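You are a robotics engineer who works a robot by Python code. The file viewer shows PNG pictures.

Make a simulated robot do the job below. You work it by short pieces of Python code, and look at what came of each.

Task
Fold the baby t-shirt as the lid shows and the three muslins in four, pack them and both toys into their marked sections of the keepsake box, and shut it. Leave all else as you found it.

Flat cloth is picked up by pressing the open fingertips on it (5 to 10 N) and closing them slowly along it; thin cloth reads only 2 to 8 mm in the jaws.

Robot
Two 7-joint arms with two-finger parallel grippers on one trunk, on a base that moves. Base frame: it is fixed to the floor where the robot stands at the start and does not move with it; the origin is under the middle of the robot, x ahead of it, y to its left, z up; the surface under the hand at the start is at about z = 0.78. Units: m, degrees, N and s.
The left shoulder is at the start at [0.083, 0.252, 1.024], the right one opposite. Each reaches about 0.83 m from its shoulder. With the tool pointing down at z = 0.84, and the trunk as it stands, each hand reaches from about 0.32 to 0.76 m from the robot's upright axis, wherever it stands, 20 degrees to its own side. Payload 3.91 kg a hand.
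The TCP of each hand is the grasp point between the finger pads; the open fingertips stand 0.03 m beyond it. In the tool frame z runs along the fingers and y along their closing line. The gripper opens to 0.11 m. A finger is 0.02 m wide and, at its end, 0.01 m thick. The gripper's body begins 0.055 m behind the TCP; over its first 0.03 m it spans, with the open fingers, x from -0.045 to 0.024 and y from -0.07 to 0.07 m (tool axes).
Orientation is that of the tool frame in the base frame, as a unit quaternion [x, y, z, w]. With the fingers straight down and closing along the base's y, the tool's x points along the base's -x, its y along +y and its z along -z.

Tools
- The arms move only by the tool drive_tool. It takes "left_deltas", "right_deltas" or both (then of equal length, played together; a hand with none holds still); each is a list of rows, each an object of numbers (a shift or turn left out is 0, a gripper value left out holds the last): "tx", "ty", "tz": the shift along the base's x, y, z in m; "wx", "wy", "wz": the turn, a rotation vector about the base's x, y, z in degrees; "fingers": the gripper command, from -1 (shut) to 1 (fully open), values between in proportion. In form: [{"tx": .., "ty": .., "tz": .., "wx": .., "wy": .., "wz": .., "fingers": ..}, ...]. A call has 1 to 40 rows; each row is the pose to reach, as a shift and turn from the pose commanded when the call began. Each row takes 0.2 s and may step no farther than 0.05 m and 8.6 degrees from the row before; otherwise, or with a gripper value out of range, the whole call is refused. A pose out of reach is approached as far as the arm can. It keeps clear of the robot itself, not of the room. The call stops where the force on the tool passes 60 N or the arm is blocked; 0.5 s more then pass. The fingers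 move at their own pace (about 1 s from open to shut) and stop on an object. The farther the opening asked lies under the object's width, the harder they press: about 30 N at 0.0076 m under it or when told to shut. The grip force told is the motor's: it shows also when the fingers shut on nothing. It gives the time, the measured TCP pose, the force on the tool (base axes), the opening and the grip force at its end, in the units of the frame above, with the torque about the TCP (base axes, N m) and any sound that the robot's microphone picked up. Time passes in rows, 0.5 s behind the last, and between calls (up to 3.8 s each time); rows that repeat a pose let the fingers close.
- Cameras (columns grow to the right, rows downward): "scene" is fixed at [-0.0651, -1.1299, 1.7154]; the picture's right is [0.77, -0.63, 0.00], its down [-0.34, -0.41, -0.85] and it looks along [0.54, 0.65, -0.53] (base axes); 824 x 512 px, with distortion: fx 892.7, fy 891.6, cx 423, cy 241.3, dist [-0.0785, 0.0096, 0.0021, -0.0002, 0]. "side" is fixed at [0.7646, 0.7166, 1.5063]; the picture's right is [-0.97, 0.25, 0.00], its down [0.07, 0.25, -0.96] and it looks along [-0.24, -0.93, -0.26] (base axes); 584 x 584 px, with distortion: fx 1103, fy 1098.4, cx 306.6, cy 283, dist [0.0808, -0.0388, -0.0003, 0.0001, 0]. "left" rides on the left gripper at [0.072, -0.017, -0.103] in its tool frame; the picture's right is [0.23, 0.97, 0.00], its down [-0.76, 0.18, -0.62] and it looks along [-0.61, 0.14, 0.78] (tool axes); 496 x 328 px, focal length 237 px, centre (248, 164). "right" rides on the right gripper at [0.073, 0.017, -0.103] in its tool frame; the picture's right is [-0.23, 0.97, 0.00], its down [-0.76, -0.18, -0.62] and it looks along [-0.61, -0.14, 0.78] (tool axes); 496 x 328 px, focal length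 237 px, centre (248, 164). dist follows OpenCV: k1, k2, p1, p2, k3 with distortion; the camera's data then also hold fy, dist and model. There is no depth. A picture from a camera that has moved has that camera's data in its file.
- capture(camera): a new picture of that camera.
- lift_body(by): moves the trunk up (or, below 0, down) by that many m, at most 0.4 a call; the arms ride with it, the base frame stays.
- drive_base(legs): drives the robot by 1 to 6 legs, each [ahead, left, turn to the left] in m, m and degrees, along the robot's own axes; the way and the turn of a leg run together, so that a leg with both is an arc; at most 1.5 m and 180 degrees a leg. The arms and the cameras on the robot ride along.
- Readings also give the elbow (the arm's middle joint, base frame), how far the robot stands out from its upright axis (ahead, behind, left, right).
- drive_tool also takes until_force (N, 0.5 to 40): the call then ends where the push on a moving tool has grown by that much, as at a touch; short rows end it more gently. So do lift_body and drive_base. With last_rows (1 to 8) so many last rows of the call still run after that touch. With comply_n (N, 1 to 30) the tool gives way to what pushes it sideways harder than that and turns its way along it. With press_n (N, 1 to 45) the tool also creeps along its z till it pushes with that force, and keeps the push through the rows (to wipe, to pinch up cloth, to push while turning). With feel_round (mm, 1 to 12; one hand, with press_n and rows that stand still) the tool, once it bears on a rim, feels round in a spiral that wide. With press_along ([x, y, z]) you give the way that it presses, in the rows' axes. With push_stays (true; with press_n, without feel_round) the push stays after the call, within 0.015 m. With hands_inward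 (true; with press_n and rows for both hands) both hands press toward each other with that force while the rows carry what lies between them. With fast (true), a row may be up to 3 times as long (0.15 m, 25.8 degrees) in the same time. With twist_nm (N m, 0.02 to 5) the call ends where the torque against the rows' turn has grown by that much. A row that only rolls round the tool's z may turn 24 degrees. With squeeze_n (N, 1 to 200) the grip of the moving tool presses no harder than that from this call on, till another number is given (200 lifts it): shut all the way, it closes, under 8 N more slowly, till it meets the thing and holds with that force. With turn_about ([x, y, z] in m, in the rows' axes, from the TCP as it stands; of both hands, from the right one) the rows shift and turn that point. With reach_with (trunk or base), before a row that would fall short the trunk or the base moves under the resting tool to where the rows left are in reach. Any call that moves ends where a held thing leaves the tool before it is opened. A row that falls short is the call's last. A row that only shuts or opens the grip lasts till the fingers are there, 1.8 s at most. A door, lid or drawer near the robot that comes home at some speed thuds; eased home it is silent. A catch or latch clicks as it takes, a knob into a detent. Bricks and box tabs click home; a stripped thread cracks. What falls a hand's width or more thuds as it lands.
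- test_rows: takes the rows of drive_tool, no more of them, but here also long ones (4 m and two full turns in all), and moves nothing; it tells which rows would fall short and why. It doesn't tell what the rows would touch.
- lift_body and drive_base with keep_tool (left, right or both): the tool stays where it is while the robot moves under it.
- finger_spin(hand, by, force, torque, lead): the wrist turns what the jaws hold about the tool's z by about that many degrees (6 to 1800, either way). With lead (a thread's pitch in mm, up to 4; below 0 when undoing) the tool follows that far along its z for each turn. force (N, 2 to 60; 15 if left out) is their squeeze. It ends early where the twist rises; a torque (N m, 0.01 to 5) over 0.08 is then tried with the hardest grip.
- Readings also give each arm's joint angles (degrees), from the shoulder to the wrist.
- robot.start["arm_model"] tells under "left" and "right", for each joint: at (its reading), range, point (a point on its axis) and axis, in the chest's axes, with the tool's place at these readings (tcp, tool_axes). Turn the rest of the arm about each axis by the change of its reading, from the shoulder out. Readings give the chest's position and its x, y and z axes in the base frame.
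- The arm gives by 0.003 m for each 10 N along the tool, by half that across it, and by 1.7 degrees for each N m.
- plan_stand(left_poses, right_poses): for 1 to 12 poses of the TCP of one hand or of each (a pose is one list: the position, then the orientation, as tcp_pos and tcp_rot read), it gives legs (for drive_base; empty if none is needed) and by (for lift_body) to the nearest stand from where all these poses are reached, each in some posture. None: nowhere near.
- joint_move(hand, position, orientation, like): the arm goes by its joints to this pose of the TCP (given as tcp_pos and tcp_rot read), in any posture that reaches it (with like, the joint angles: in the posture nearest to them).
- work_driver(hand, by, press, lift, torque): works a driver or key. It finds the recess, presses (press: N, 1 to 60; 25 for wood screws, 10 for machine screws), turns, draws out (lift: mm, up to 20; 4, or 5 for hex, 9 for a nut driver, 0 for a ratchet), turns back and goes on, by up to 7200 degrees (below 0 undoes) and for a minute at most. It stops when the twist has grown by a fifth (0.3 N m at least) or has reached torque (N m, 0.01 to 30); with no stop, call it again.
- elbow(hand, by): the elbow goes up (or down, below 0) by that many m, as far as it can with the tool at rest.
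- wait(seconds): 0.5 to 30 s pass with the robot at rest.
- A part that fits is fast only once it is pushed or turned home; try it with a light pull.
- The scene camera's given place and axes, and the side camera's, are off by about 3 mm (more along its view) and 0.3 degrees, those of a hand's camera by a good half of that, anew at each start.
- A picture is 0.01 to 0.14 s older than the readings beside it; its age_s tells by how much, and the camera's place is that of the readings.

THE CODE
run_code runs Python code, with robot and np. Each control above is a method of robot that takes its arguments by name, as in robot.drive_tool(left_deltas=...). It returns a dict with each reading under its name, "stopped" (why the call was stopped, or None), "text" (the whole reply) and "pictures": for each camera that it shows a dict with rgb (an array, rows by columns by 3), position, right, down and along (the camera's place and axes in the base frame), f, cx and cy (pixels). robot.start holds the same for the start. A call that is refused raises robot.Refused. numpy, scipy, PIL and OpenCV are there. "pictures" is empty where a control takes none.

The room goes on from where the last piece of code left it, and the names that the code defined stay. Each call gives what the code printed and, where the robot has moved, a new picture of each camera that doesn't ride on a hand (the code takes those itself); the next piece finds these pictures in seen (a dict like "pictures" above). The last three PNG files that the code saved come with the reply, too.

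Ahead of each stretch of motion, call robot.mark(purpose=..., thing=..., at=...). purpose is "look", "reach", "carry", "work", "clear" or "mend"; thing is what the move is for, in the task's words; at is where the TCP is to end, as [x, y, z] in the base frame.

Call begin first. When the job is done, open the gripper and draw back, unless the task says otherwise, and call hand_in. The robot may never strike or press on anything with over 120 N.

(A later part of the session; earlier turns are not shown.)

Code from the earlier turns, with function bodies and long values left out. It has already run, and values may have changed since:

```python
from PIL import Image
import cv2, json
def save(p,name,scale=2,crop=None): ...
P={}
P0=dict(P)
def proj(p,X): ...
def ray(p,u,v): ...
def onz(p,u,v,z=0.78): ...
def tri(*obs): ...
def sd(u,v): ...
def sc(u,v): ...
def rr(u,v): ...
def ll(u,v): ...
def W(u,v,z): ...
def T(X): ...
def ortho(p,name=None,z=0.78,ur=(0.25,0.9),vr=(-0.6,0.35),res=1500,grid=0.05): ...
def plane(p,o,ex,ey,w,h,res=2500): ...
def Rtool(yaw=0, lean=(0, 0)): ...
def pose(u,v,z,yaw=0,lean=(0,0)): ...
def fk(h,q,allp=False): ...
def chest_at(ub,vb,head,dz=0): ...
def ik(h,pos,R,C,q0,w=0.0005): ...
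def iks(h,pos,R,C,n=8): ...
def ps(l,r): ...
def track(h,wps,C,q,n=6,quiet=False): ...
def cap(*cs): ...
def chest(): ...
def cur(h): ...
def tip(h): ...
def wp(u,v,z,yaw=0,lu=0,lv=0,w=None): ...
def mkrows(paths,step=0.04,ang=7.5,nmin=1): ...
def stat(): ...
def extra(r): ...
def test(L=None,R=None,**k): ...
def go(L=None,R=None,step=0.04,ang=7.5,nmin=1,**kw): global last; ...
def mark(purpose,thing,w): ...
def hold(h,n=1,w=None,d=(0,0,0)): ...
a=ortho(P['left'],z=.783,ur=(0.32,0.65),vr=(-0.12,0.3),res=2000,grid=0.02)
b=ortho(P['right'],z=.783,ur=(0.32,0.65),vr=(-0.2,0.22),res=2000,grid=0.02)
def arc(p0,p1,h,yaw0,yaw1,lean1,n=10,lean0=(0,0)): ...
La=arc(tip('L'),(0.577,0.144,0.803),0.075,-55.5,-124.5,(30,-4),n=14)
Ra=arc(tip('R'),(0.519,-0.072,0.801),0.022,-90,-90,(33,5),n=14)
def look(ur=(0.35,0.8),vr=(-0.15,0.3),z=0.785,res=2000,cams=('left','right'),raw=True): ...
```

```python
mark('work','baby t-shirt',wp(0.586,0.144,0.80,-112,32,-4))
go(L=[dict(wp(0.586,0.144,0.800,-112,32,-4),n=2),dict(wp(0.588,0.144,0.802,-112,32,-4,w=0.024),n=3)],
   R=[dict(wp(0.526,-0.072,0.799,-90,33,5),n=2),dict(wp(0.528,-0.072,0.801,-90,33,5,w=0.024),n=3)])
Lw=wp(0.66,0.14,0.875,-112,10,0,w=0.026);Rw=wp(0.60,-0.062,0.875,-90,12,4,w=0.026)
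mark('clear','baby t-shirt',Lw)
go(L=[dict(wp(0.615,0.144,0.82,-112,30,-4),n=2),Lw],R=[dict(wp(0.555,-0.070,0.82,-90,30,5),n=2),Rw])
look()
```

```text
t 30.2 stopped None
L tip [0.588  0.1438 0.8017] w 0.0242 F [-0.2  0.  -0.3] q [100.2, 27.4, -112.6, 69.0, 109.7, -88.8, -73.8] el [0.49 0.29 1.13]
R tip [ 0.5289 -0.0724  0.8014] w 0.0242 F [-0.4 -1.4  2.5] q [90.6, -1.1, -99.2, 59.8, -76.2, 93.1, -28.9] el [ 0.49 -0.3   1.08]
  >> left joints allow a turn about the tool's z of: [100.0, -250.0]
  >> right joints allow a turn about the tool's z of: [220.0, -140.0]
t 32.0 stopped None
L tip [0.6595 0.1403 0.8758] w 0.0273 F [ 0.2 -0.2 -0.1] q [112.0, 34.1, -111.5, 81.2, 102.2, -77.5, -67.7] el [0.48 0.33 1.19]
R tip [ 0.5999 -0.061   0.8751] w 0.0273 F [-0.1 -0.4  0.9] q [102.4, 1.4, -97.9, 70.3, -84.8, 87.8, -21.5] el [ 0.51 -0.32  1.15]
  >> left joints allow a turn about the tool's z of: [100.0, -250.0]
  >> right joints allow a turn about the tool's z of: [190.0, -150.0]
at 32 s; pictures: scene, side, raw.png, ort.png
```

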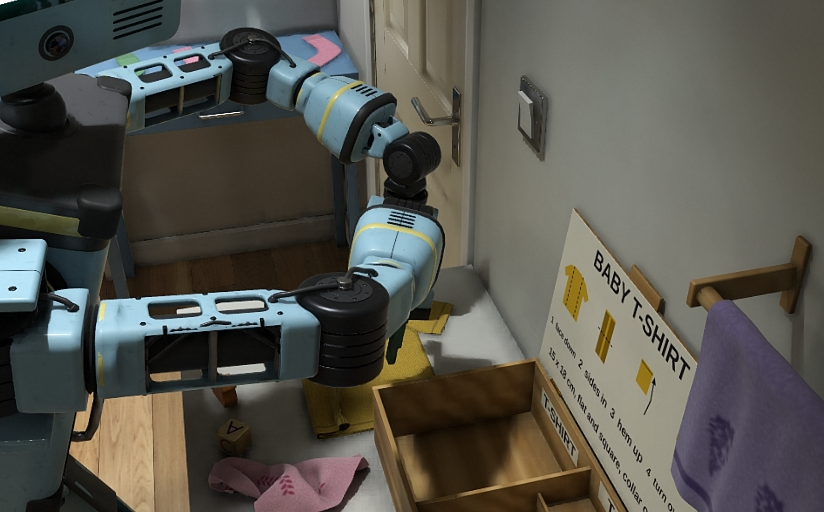

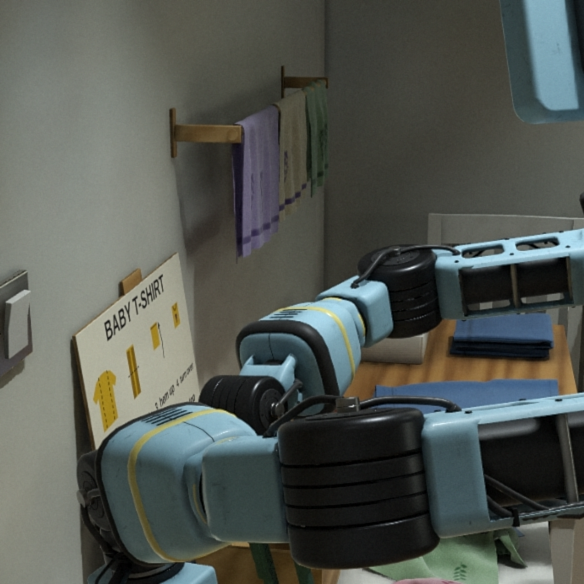

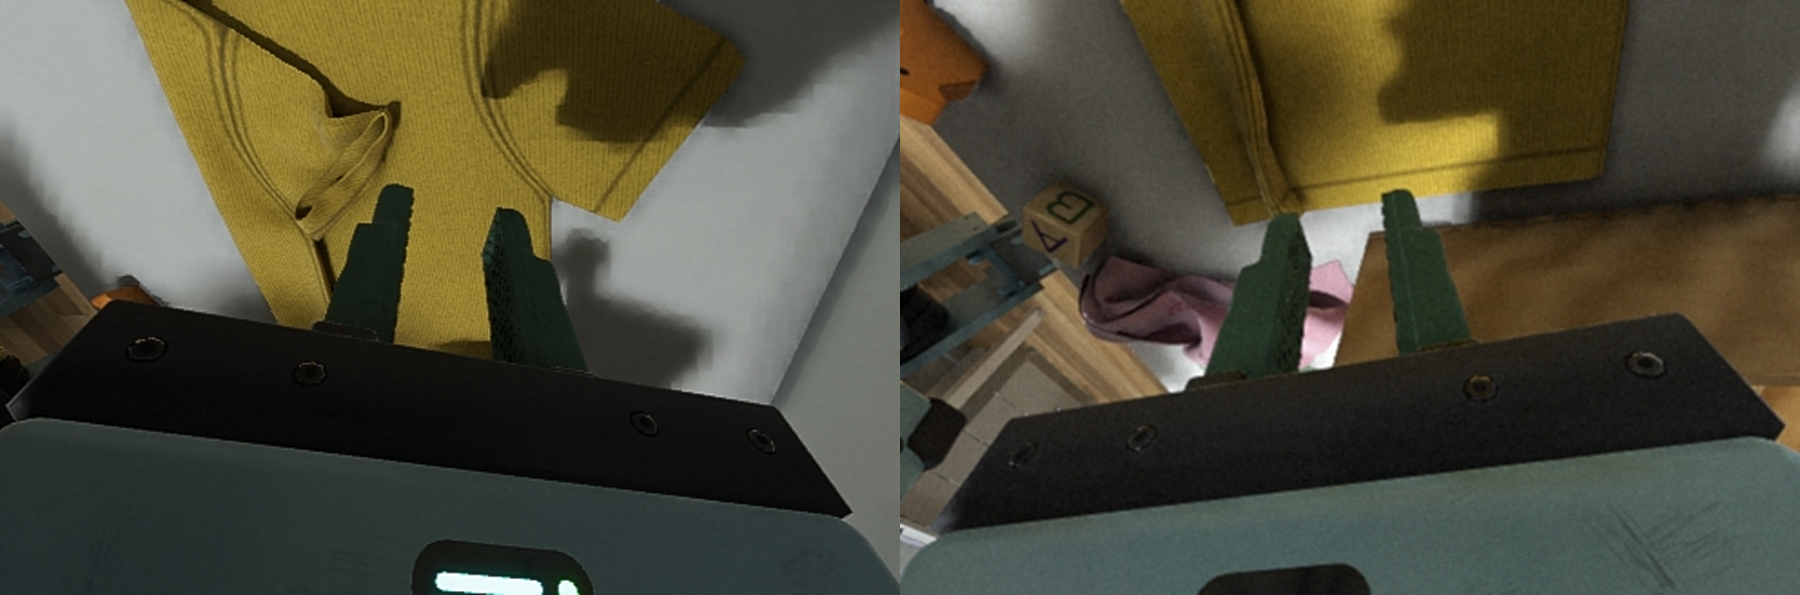

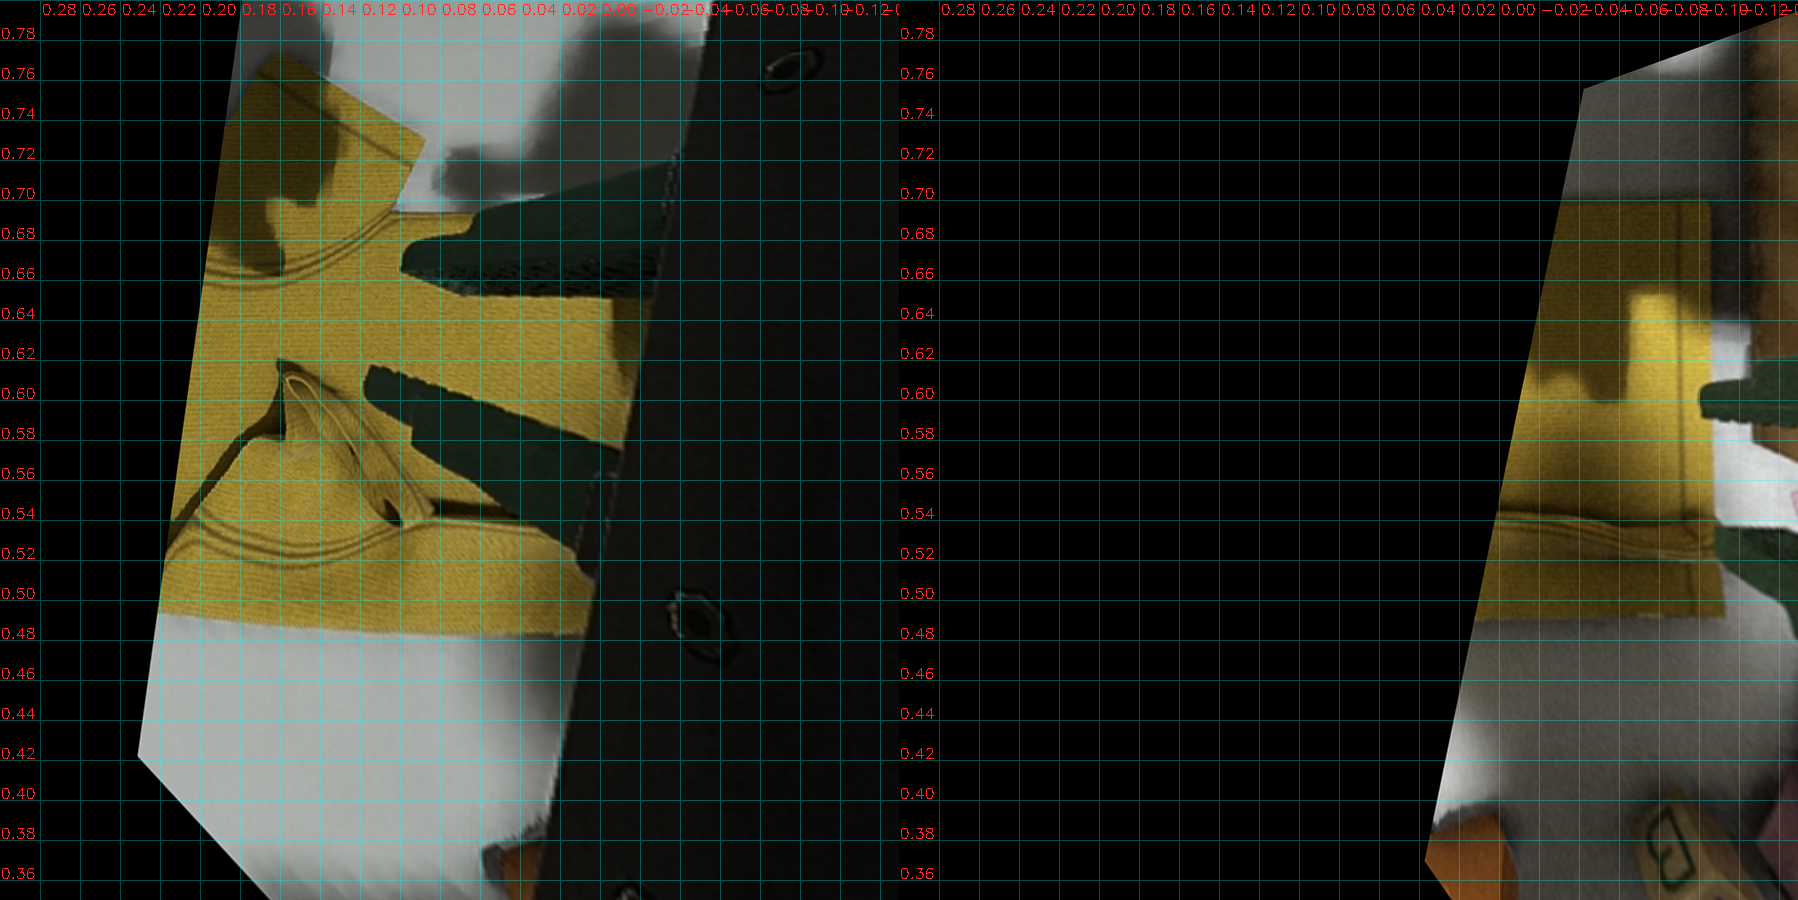

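```python
save(P['left'],'l.png',6,crop=(70,0,290,190));save(P['right'],'r.png',6,crop=(110,0,300,150));save(seen['scene'],'s.png',7,crop=(280,360,440,460))
```

```text
at 32 s; pictures: l.png, r.png, s.png
```

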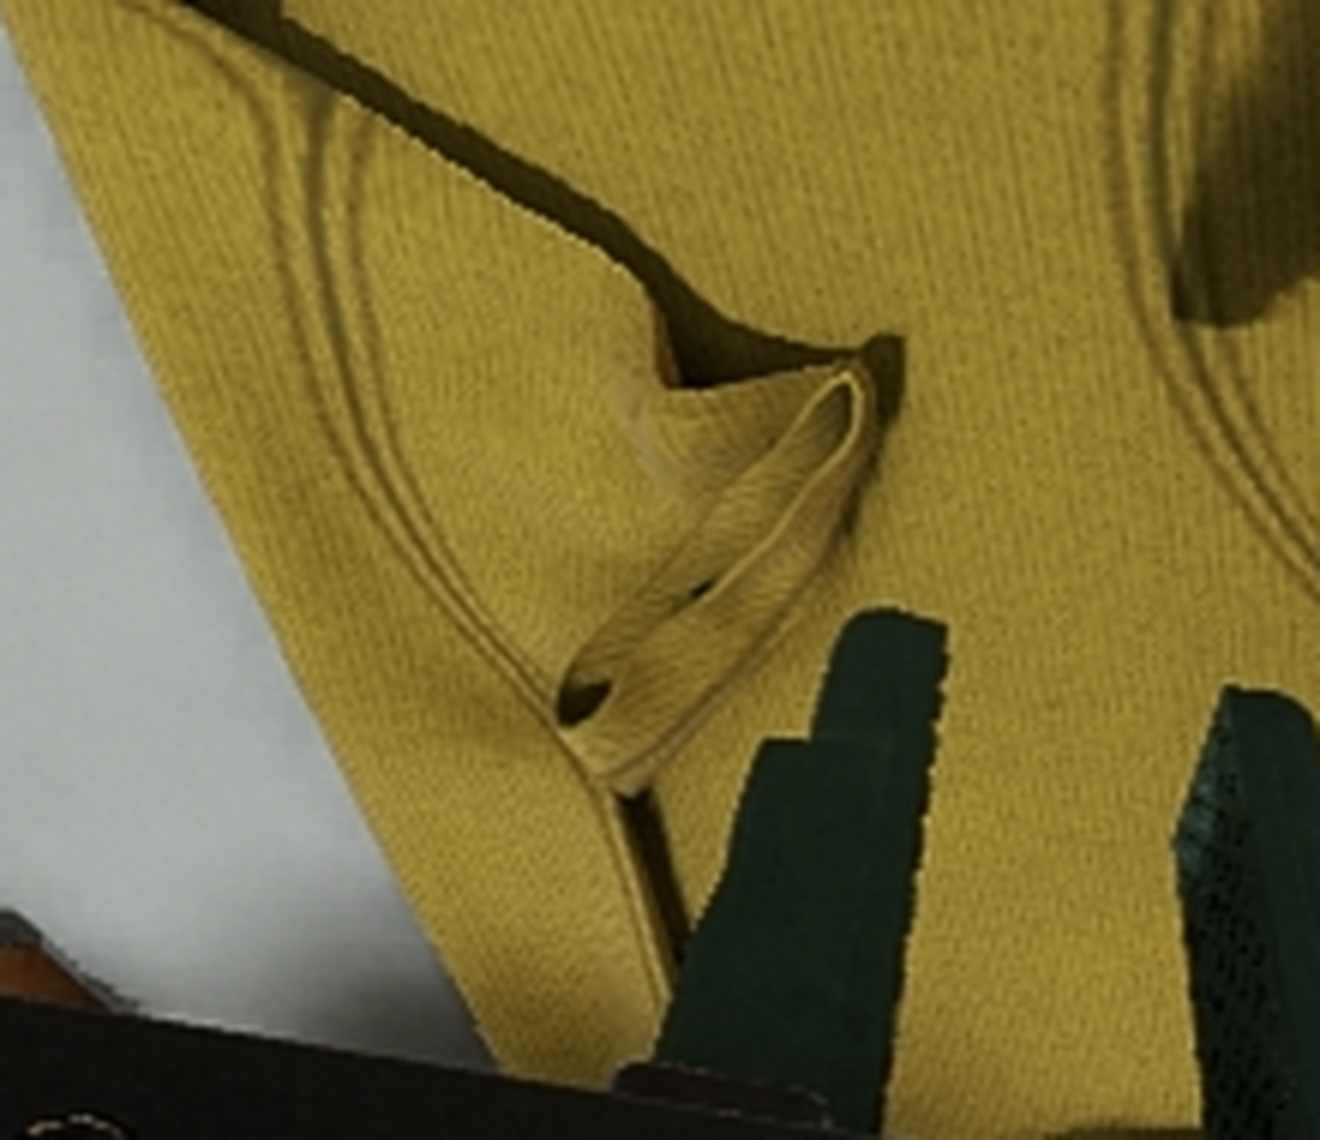

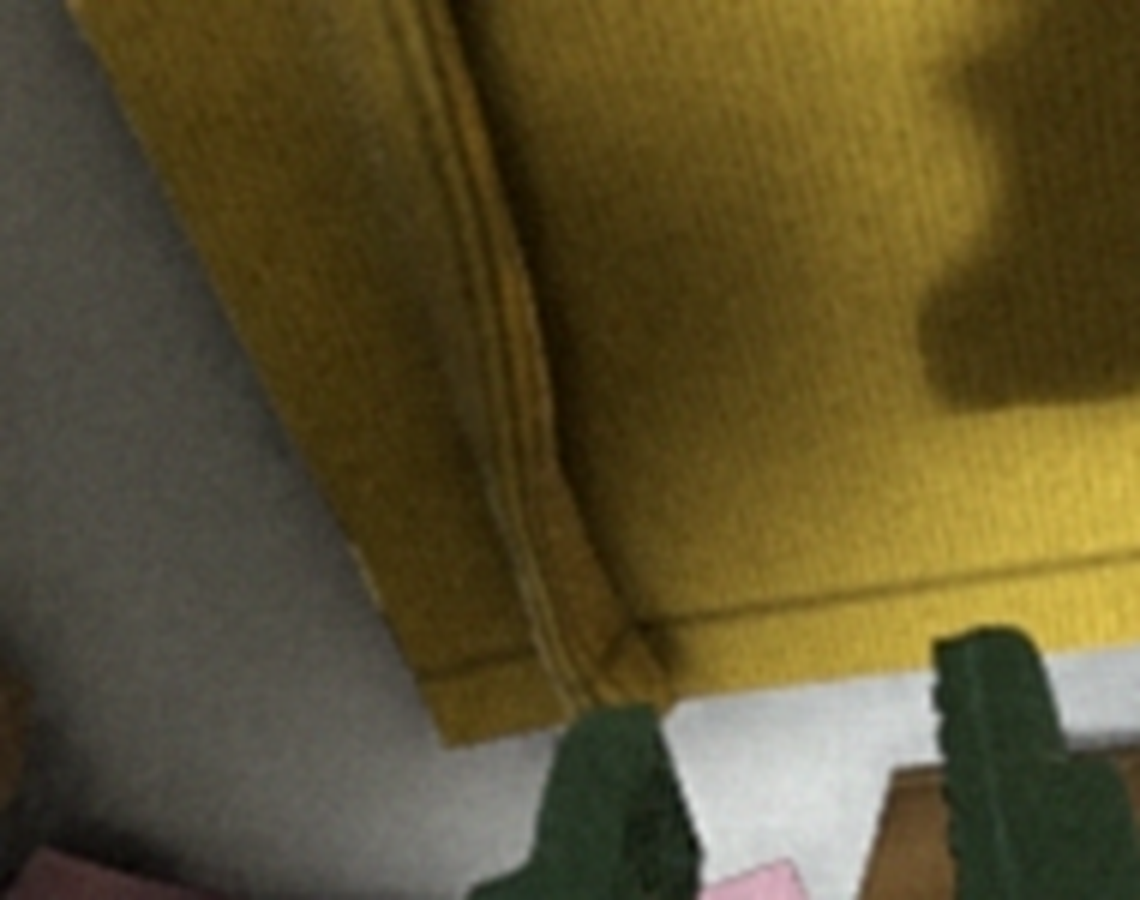

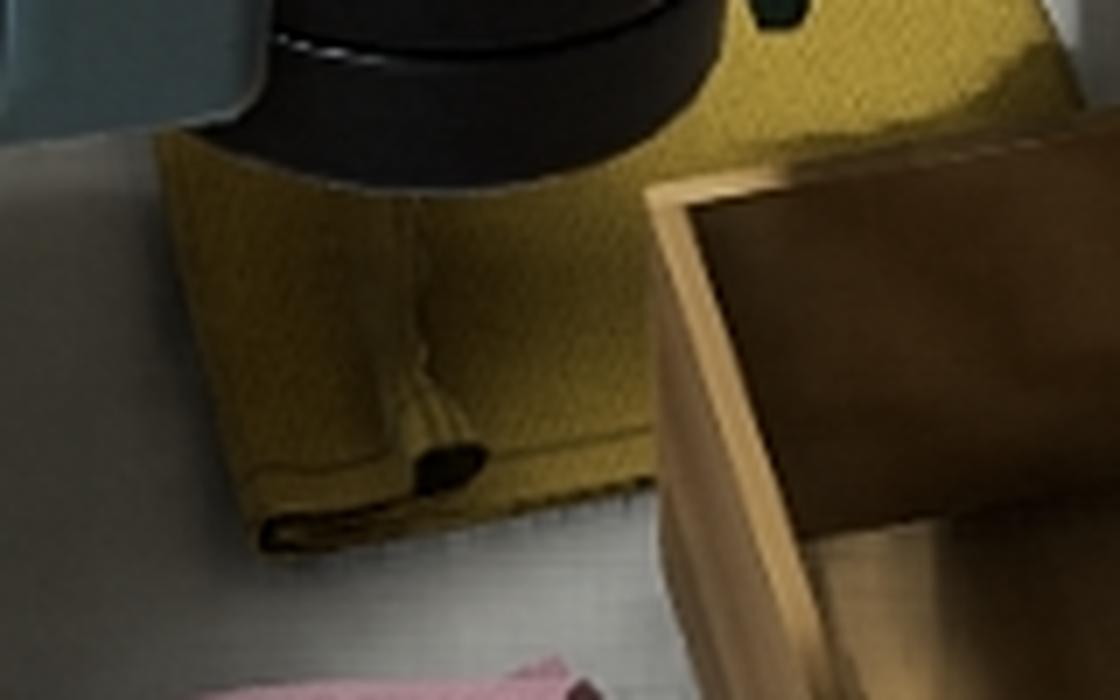

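```python
mark('work','baby t-shirt',wp(0.62,0.108,0.79,-124.5))
Lp=[wp(0.56,0.155,0.835,-124.5,0,0,w=0.01),wp(0.550,0.153,0.7935,-124.5,w=0.006),dict(wp(0.622,0.108,0.790,-124.5),n=6),wp(0.65,0.11,0.825,-124.5,w=0.016),wp(0.735,0.135,0.835,-122,w=0.026)]
Rp=[wp(0.515,-0.070,0.835,-90,0,4,w=0.01),wp(0.506,-0.074,0.7935,-90,0,4,w=0.006),dict(wp(0.568,-0.072,0.789,-90,0,4),n=6),wp(0.595,-0.068,0.825,-90,0,4,w=0.016),wp(0.675,-0.068,0.835,-90,0,3,w=0.026)]
Lp[1]['n']=3
go(L=Lp,R=Rp)
look(ur=(0.45,0.82))
```

```text
t 35.9 stopped None
L tip [0.7351 0.135  0.8344] w 0.0262 F [ 0.1 -0.   0. ] q [105.9, 27.2, -109.9, 65.6, 96.4, -68.7, -84.2] el [0.49 0.29 1.16]
R tip [ 0.6747 -0.0686  0.8343] w 0.0255 F [-0.2 -0.1  0.5] q [100.5, -1.1, -102.0, 59.7, -93.7, 77.8, -27.6] el [ 0.51 -0.3   1.13]
  >> left joints allow a turn about the tool's z of: [80.0, -260.0]
  >> right joints allow a turn about the tool's z of: [200.0, -140.0]
at 36 s; pictures: scene, side, raw.png, ort.png
```

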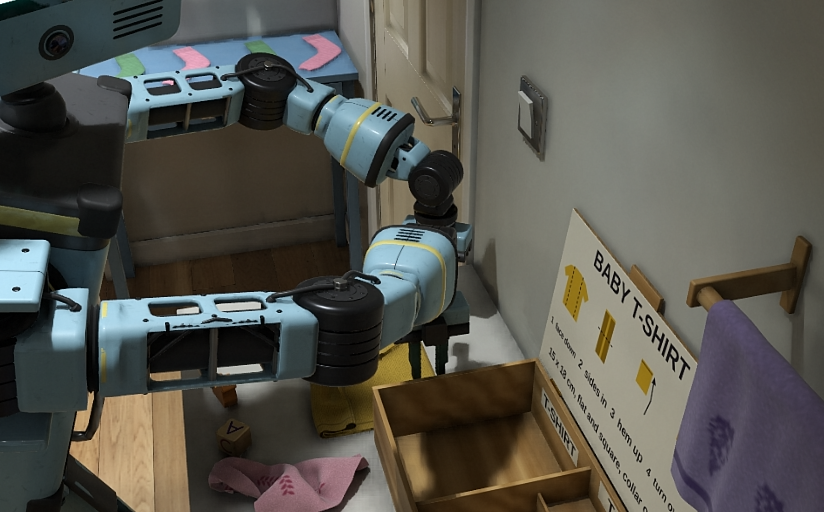

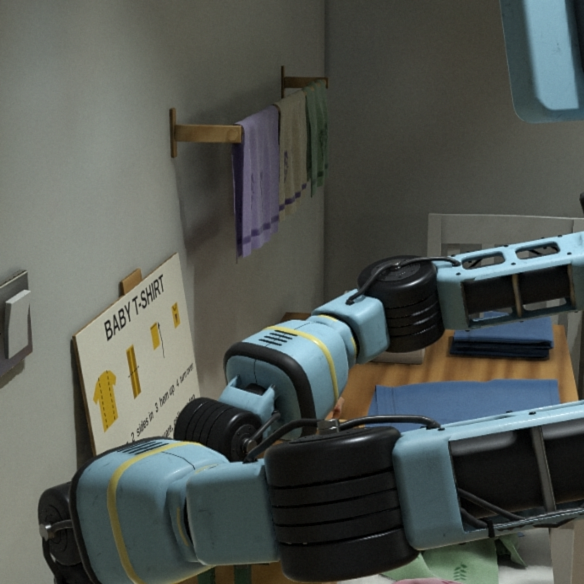

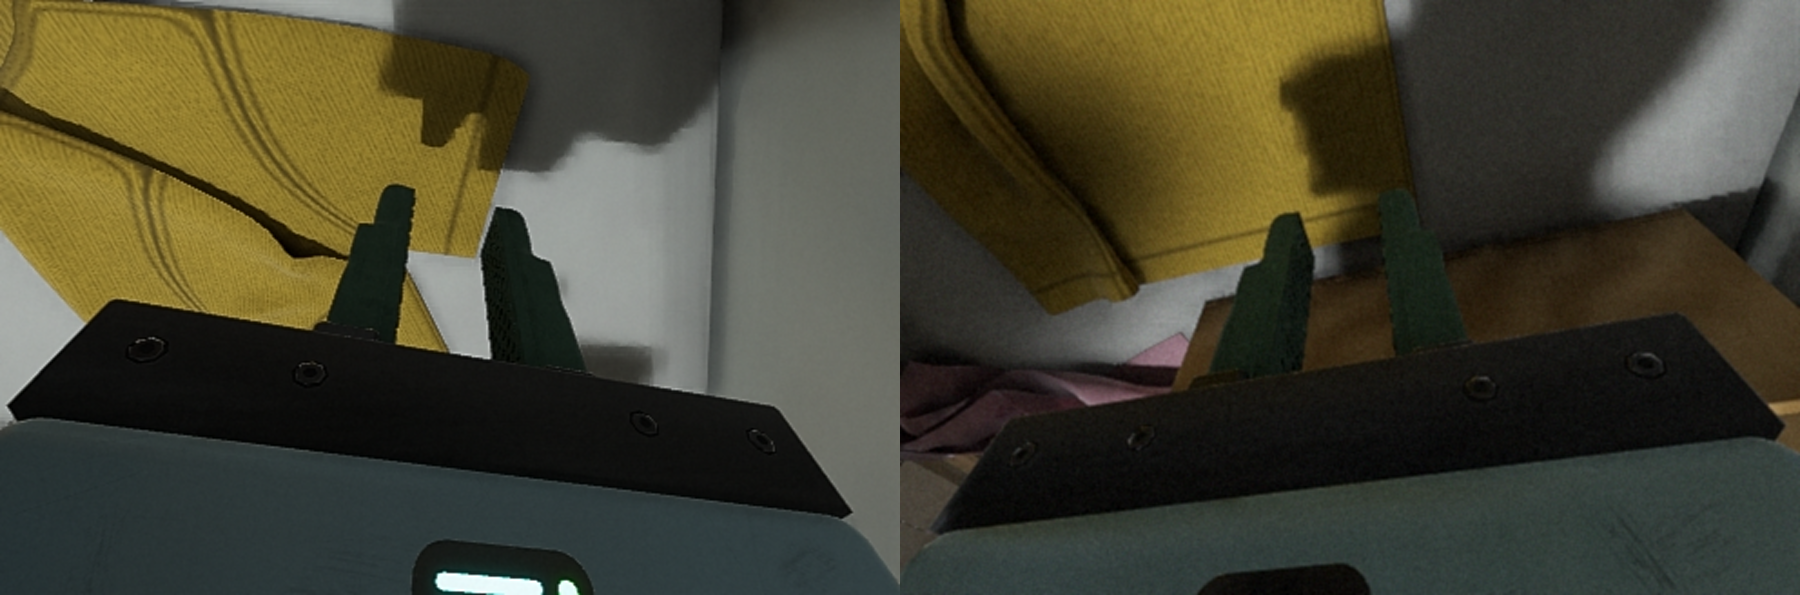

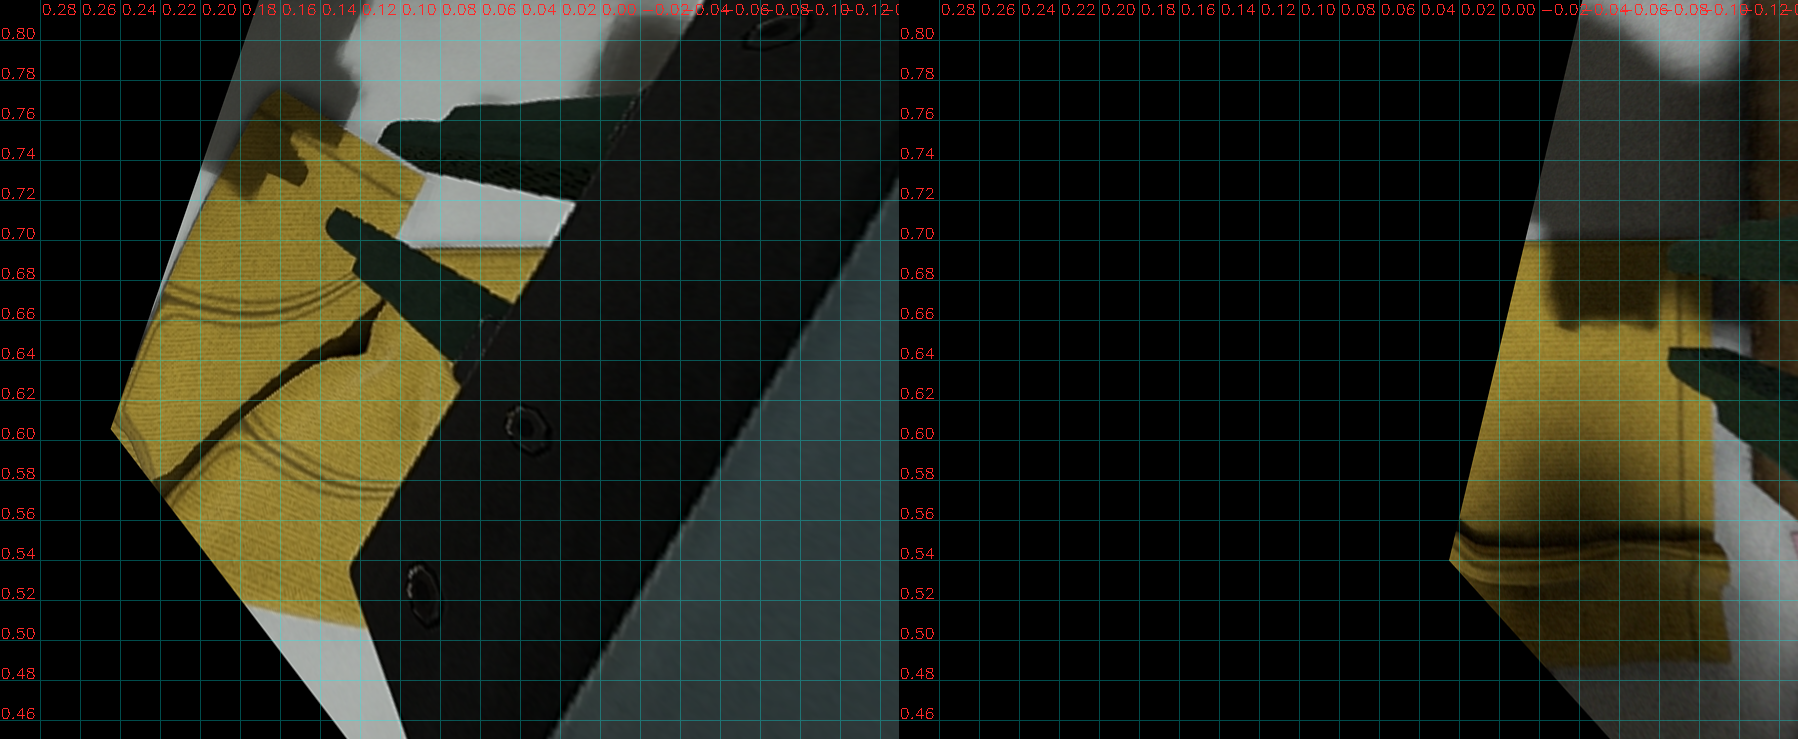

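```python
Lw=wp(0.61,0.205,0.885,-100,w=0.026)
mark('mend','baby t-shirt',Lw)
go(L=[Lw])
look(ur=(0.42,0.80),cams=('left',),res=2600)
```

```text
t 37.2 stopped None
L tip [0.6103 0.2053 0.8849] w 0.0262 F [ 0.  -0.1 -0.2] q [116.8, 52.9, -114.7, 105.5, 88.1, -70.4, -47.4] el [0.41 0.41 1.21]
R tip [ 0.6744 -0.0688  0.8345] w 0.0255 F [0.6 0.3 0.5] q [100.6, -1.0, -102.0, 60.0, -93.9, 77.7, -27.3] el [ 0.51 -0.31  1.13]
  >> left joints allow a turn about the tool's z of: [120.0, -220.0]
at 37 s; pictures: scene, side, raw.png, ort.png
```

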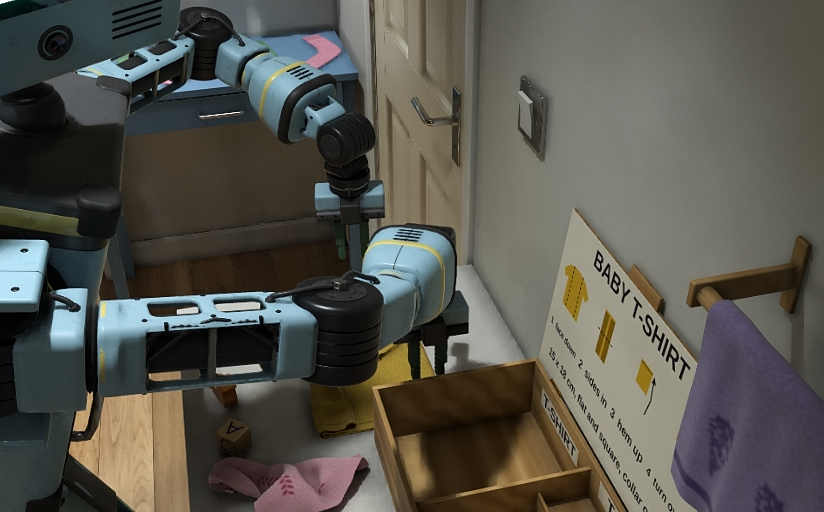

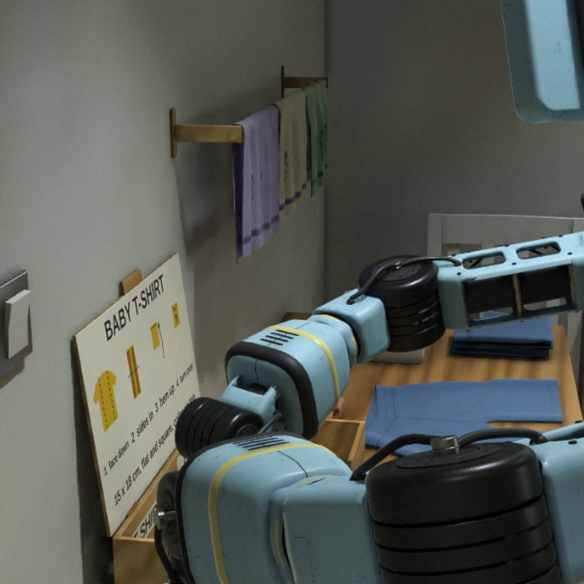

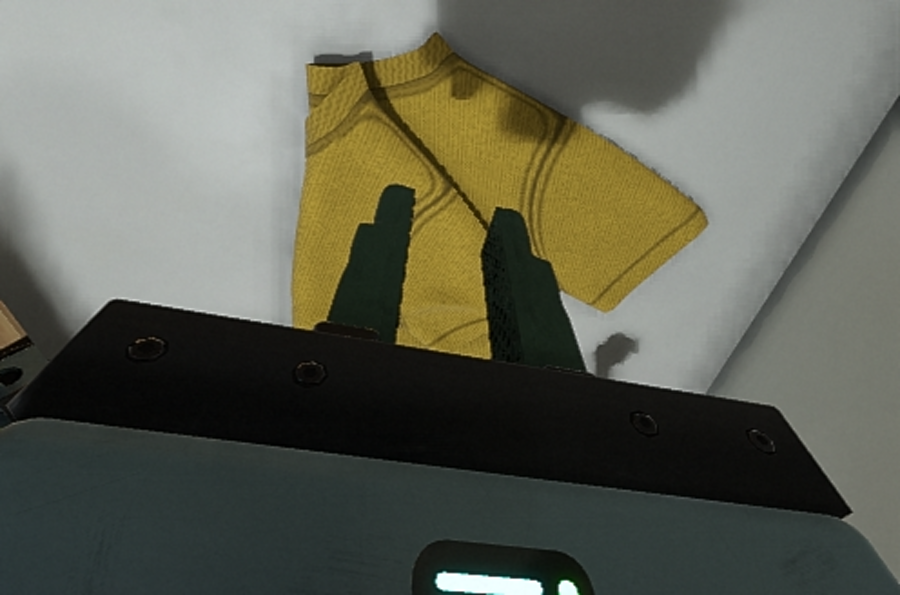

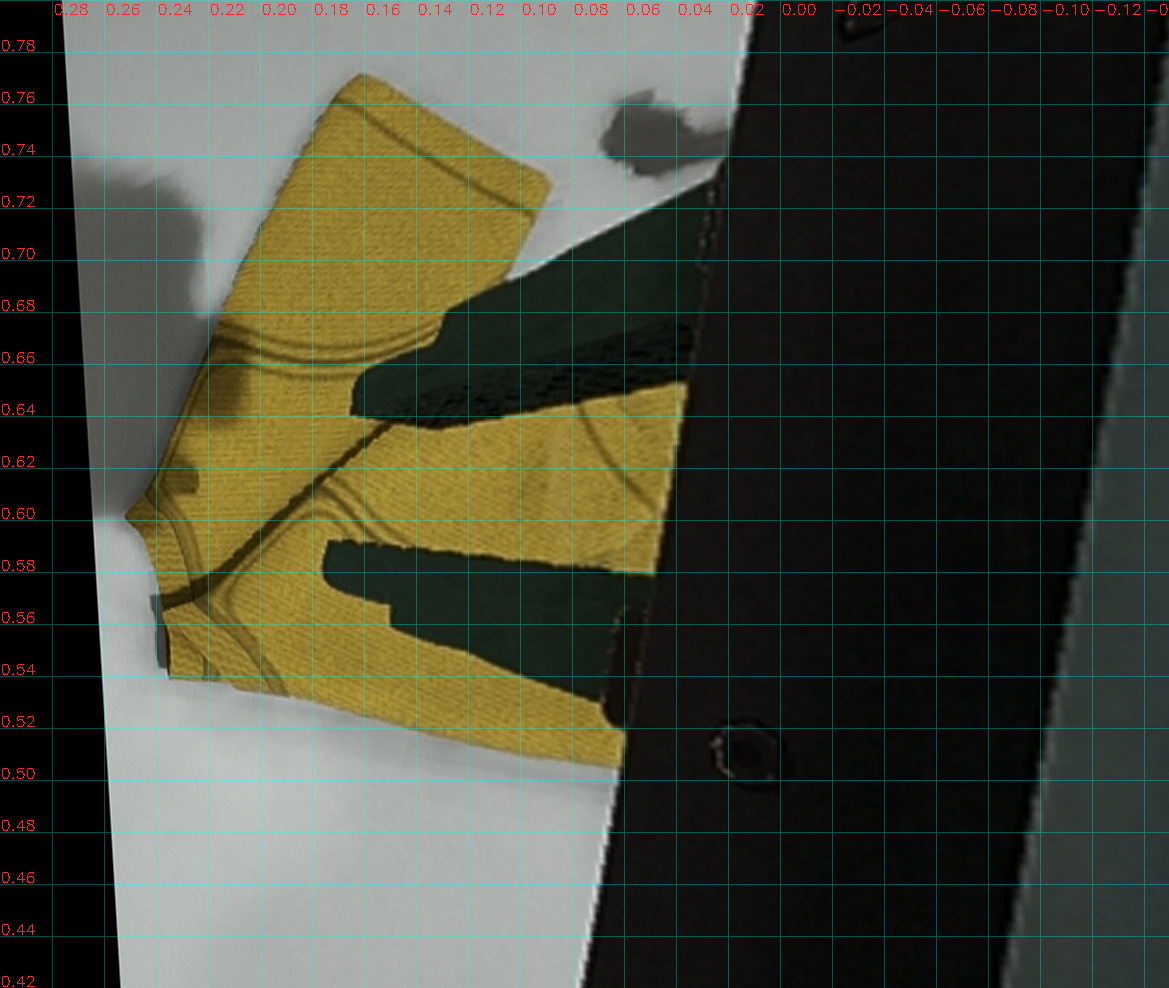

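```python
piv=np.array([0.484,-0.03]);p0=np.array([0.588,0.170])
def rotp(a):
    c,s=np.cos(np.radians(a)),np.sin(np.radians(a));d=p0-piv
    return piv+np.array([c*d[0]-s*d[1],s*d[0]+c*d[1]])
mark('mend','baby t-shirt',wp(*rotp(21),0.788,-79))
go(L=[wp(*p0,0.805,-100,w=0.006),dict(wp(*p0,0.788,-100),n=3)])
go(L=[dict(wp(*rotp(a),0.788,-100+a),n=2) for a in (3.5,7,10.5)])
look(ur=(0.42,0.80),cams=('left',),res=2600)
```

```text
t 38.6 stopped None
L tip [0.5879 0.1697 0.7879] w 0.0062 F [0.1 0.2 0.3] q [106.0, 46.3, -118.1, 103.0, 79.4, -60.4, -39.8] el [0.43 0.39 1.16]
R tip [ 0.6748 -0.0689  0.8346] w 0.0255 F [ 0.2 -0.1  0.5] q [100.6, -1.0, -102.0, 60.0, -93.9, 77.7, -27.3] el [ 0.51 -0.31  1.13]
  >> left joints allow a turn about the tool's z of: [130.0, -210.0]
t 40.2 stopped None
L tip [0.5494 0.186  0.7882] w 0.0062 F [-0.  -0.2  0.1] q [105.4, 52.4, -118.8, 111.5, 73.6, -61.3, -25.1] el [0.41 0.41 1.16]
R tip [ 0.6747 -0.0688  0.8348] w 0.0255 F [ 0.3 -0.1  0.4] q [100.6, -1.0, -102.0, 60.0, -93.9, 77.7, -27.3] el [ 0.51 -0.31  1.13]
  >> left joints allow a turn about the tool's z of: [150.0, -200.0]
at 40 s; pictures: scene, side, raw.png, ort.png
```

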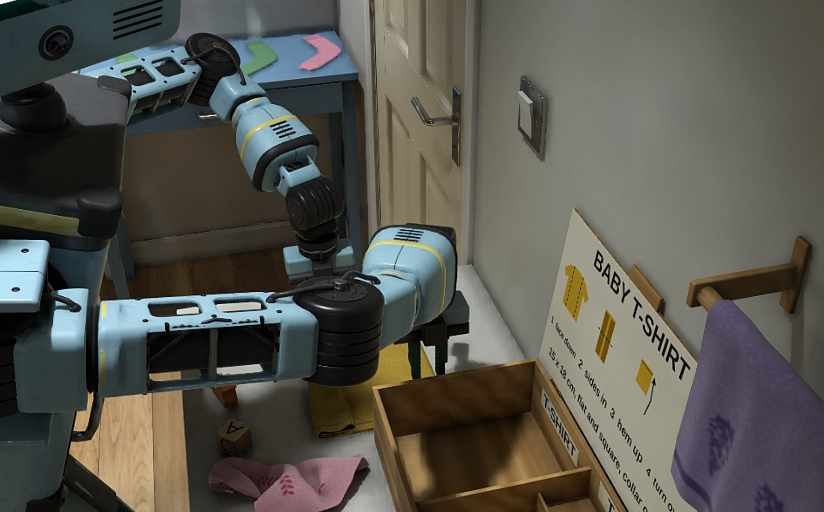

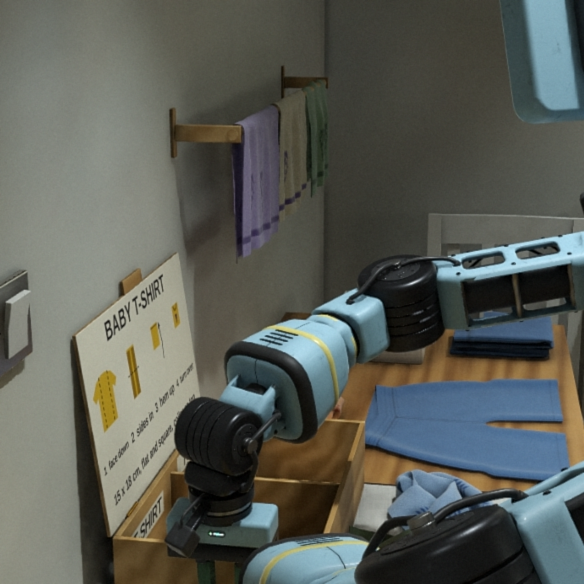

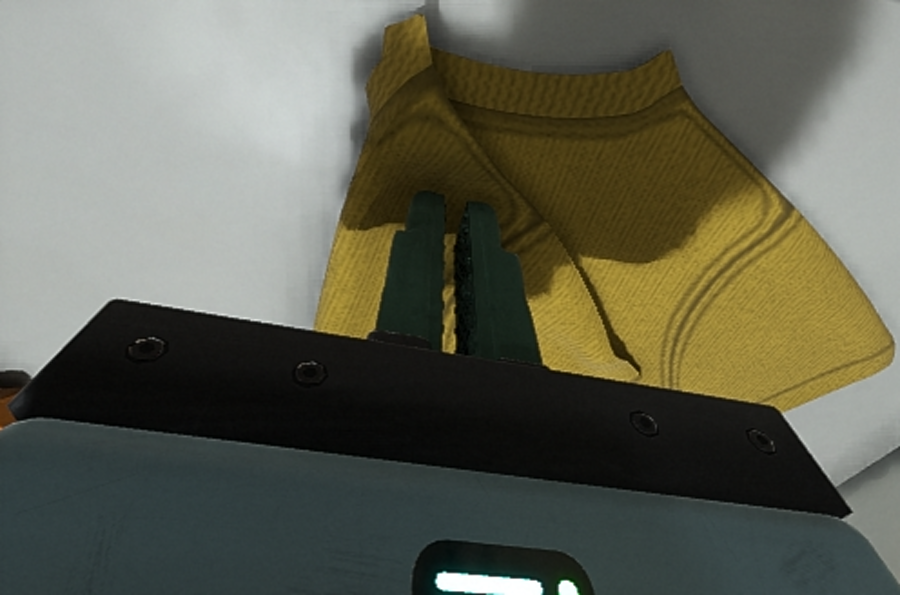

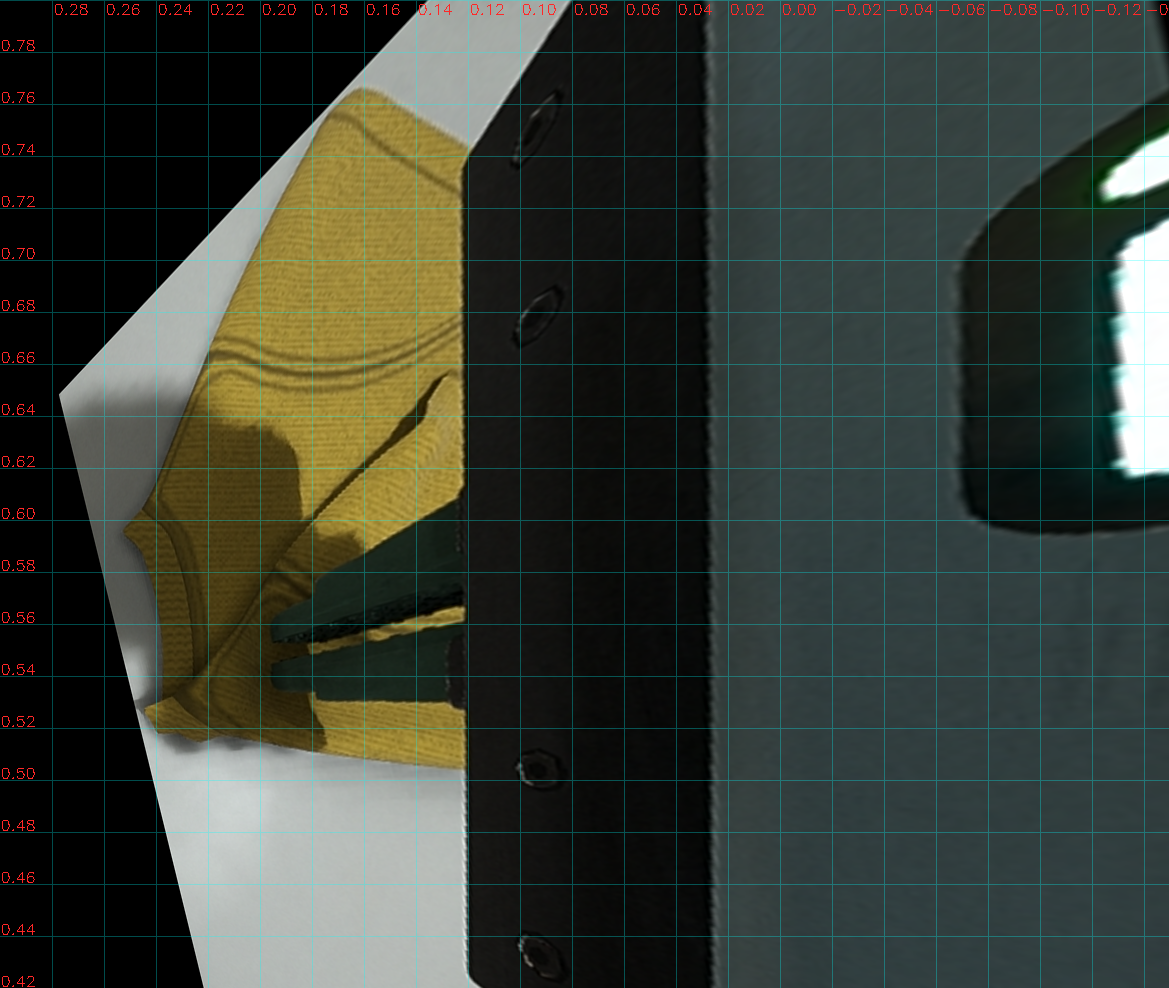

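```python
go(L=[dict(wp(0.549-0.0155*i,0.186+0.0045*i,0.7885,-89.5+3.5*i),n=2) for i in (1,2,3)])
look(ur=(0.42,0.80),cams=('left',),res=2600)
```

```text
t 41.8 stopped None
L tip [0.5029 0.1992 0.7881] w 0.0062 F [ 0.5 -0.3  0.5] q [105.1, 58.4, -120.6, 120.1, 68.5, -62.2, -11.0] el [0.38 0.43 1.16]
R tip [ 0.6747 -0.0688  0.8348] w 0.0255 F [-0.  -0.2  0.5] q [100.7, -0.9, -102.0, 60.1, -93.9, 77.8, -27.2] el [ 0.51 -0.31  1.13]
  >> left joints allow a turn about the tool's z of: [160.0, -190.0]
at 42 s; pictures: scene, side, raw.png, ort.png
```

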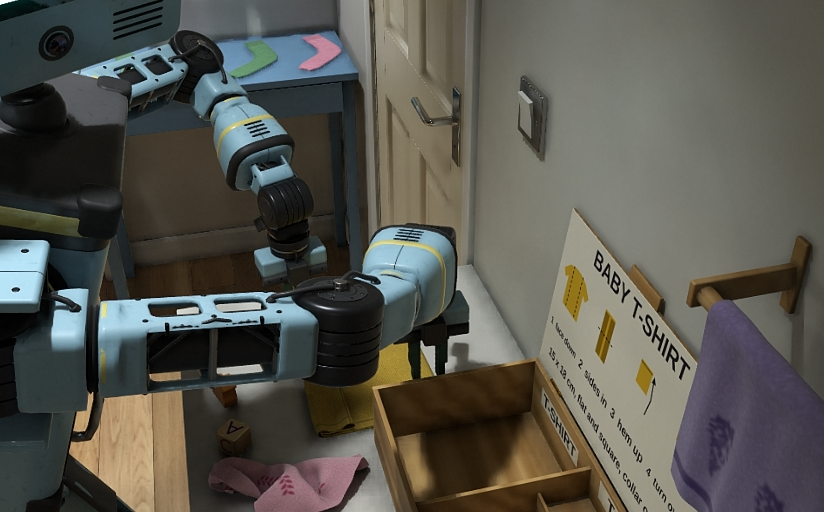

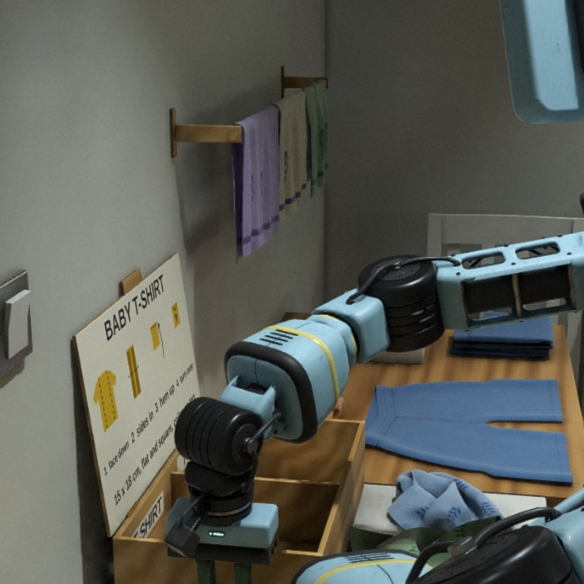

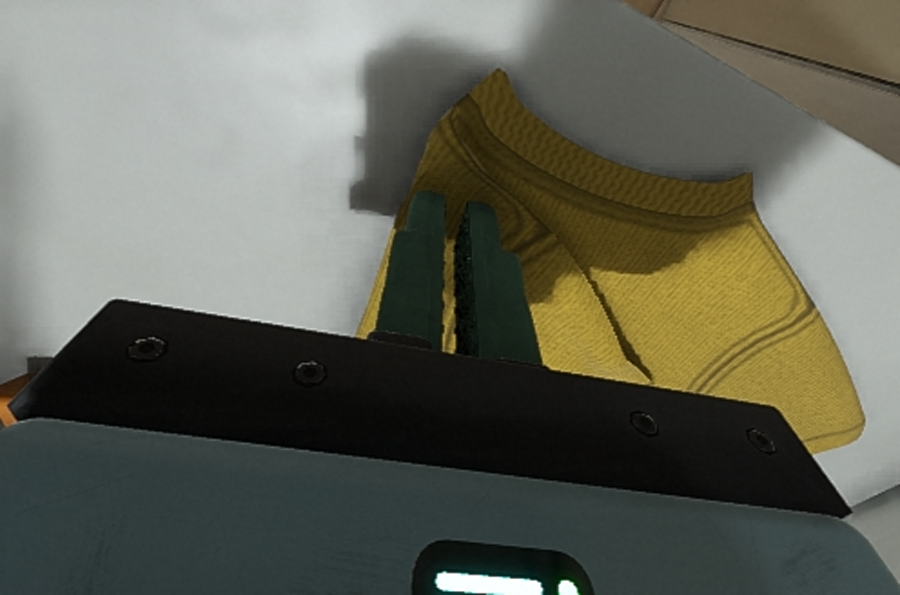

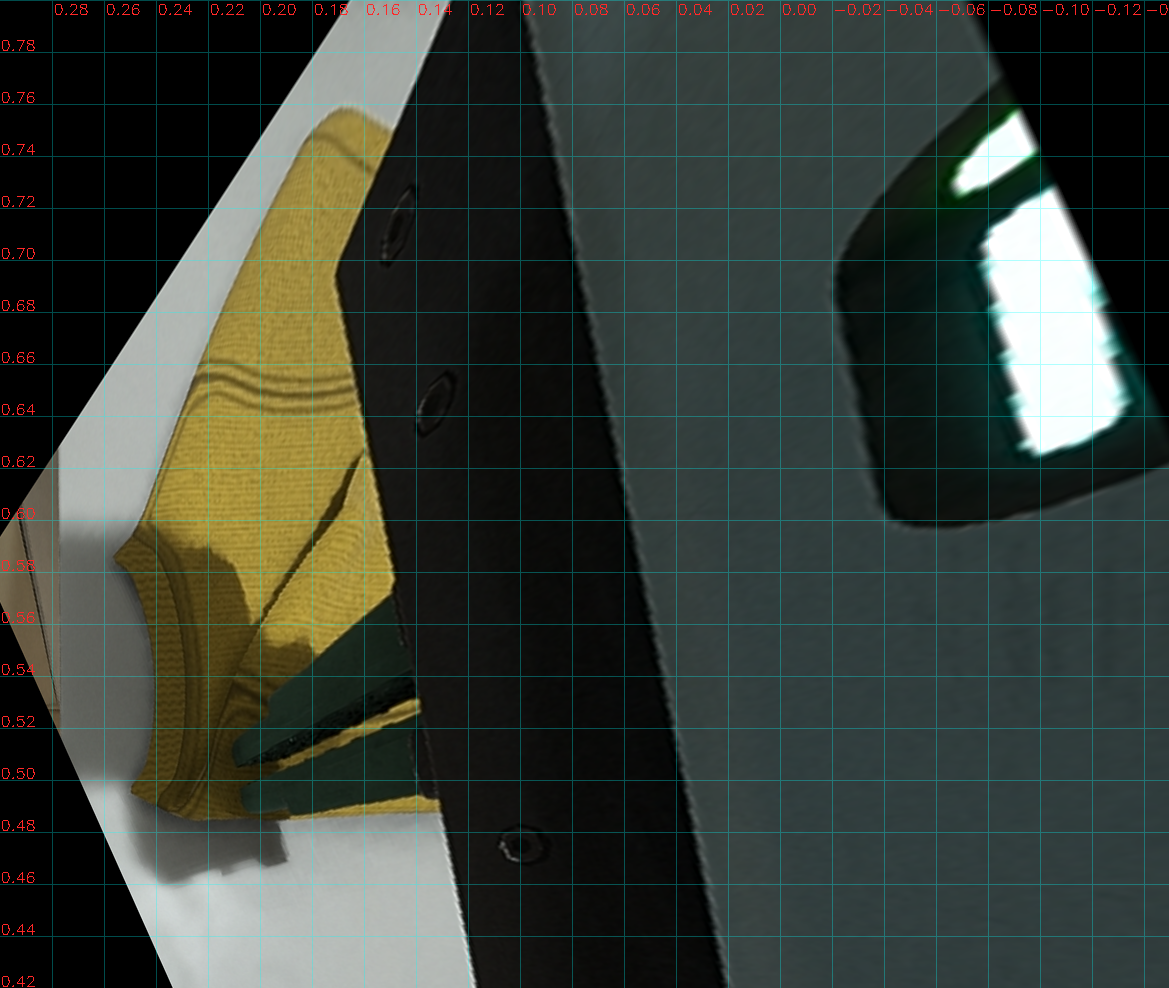

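```python
mark('reach','baby t-shirt',wp(0.74,0.14,0.83,-122))
go(L=[dict(wp(0.505,0.199,0.81,-82),n=2),wp(0.645,0.17,0.885,-108,w=0.026)])
look(ur=(0.42,0.80),res=2200)
```

```text
t 43.7 stopped None
L tip [0.6449 0.1702 0.8857] w 0.0264 F [ 0.2 -0.   0. ] q [115.6, 44.9, -113.0, 97.1, 91.9, -70.2, -56.8] el [0.44 0.38 1.21]
R tip [ 0.6747 -0.0688  0.8347] w 0.0255 F [ 0.3 -0.1  0.4] q [100.8, -0.9, -102.0, 60.2, -93.9, 77.8, -27.2] el [ 0.51 -0.31  1.13]
  >> left joints allow a turn about the tool's z of: [110.0, -230.0]
at 44 s; pictures: scene, side, raw.png, ort.png
```

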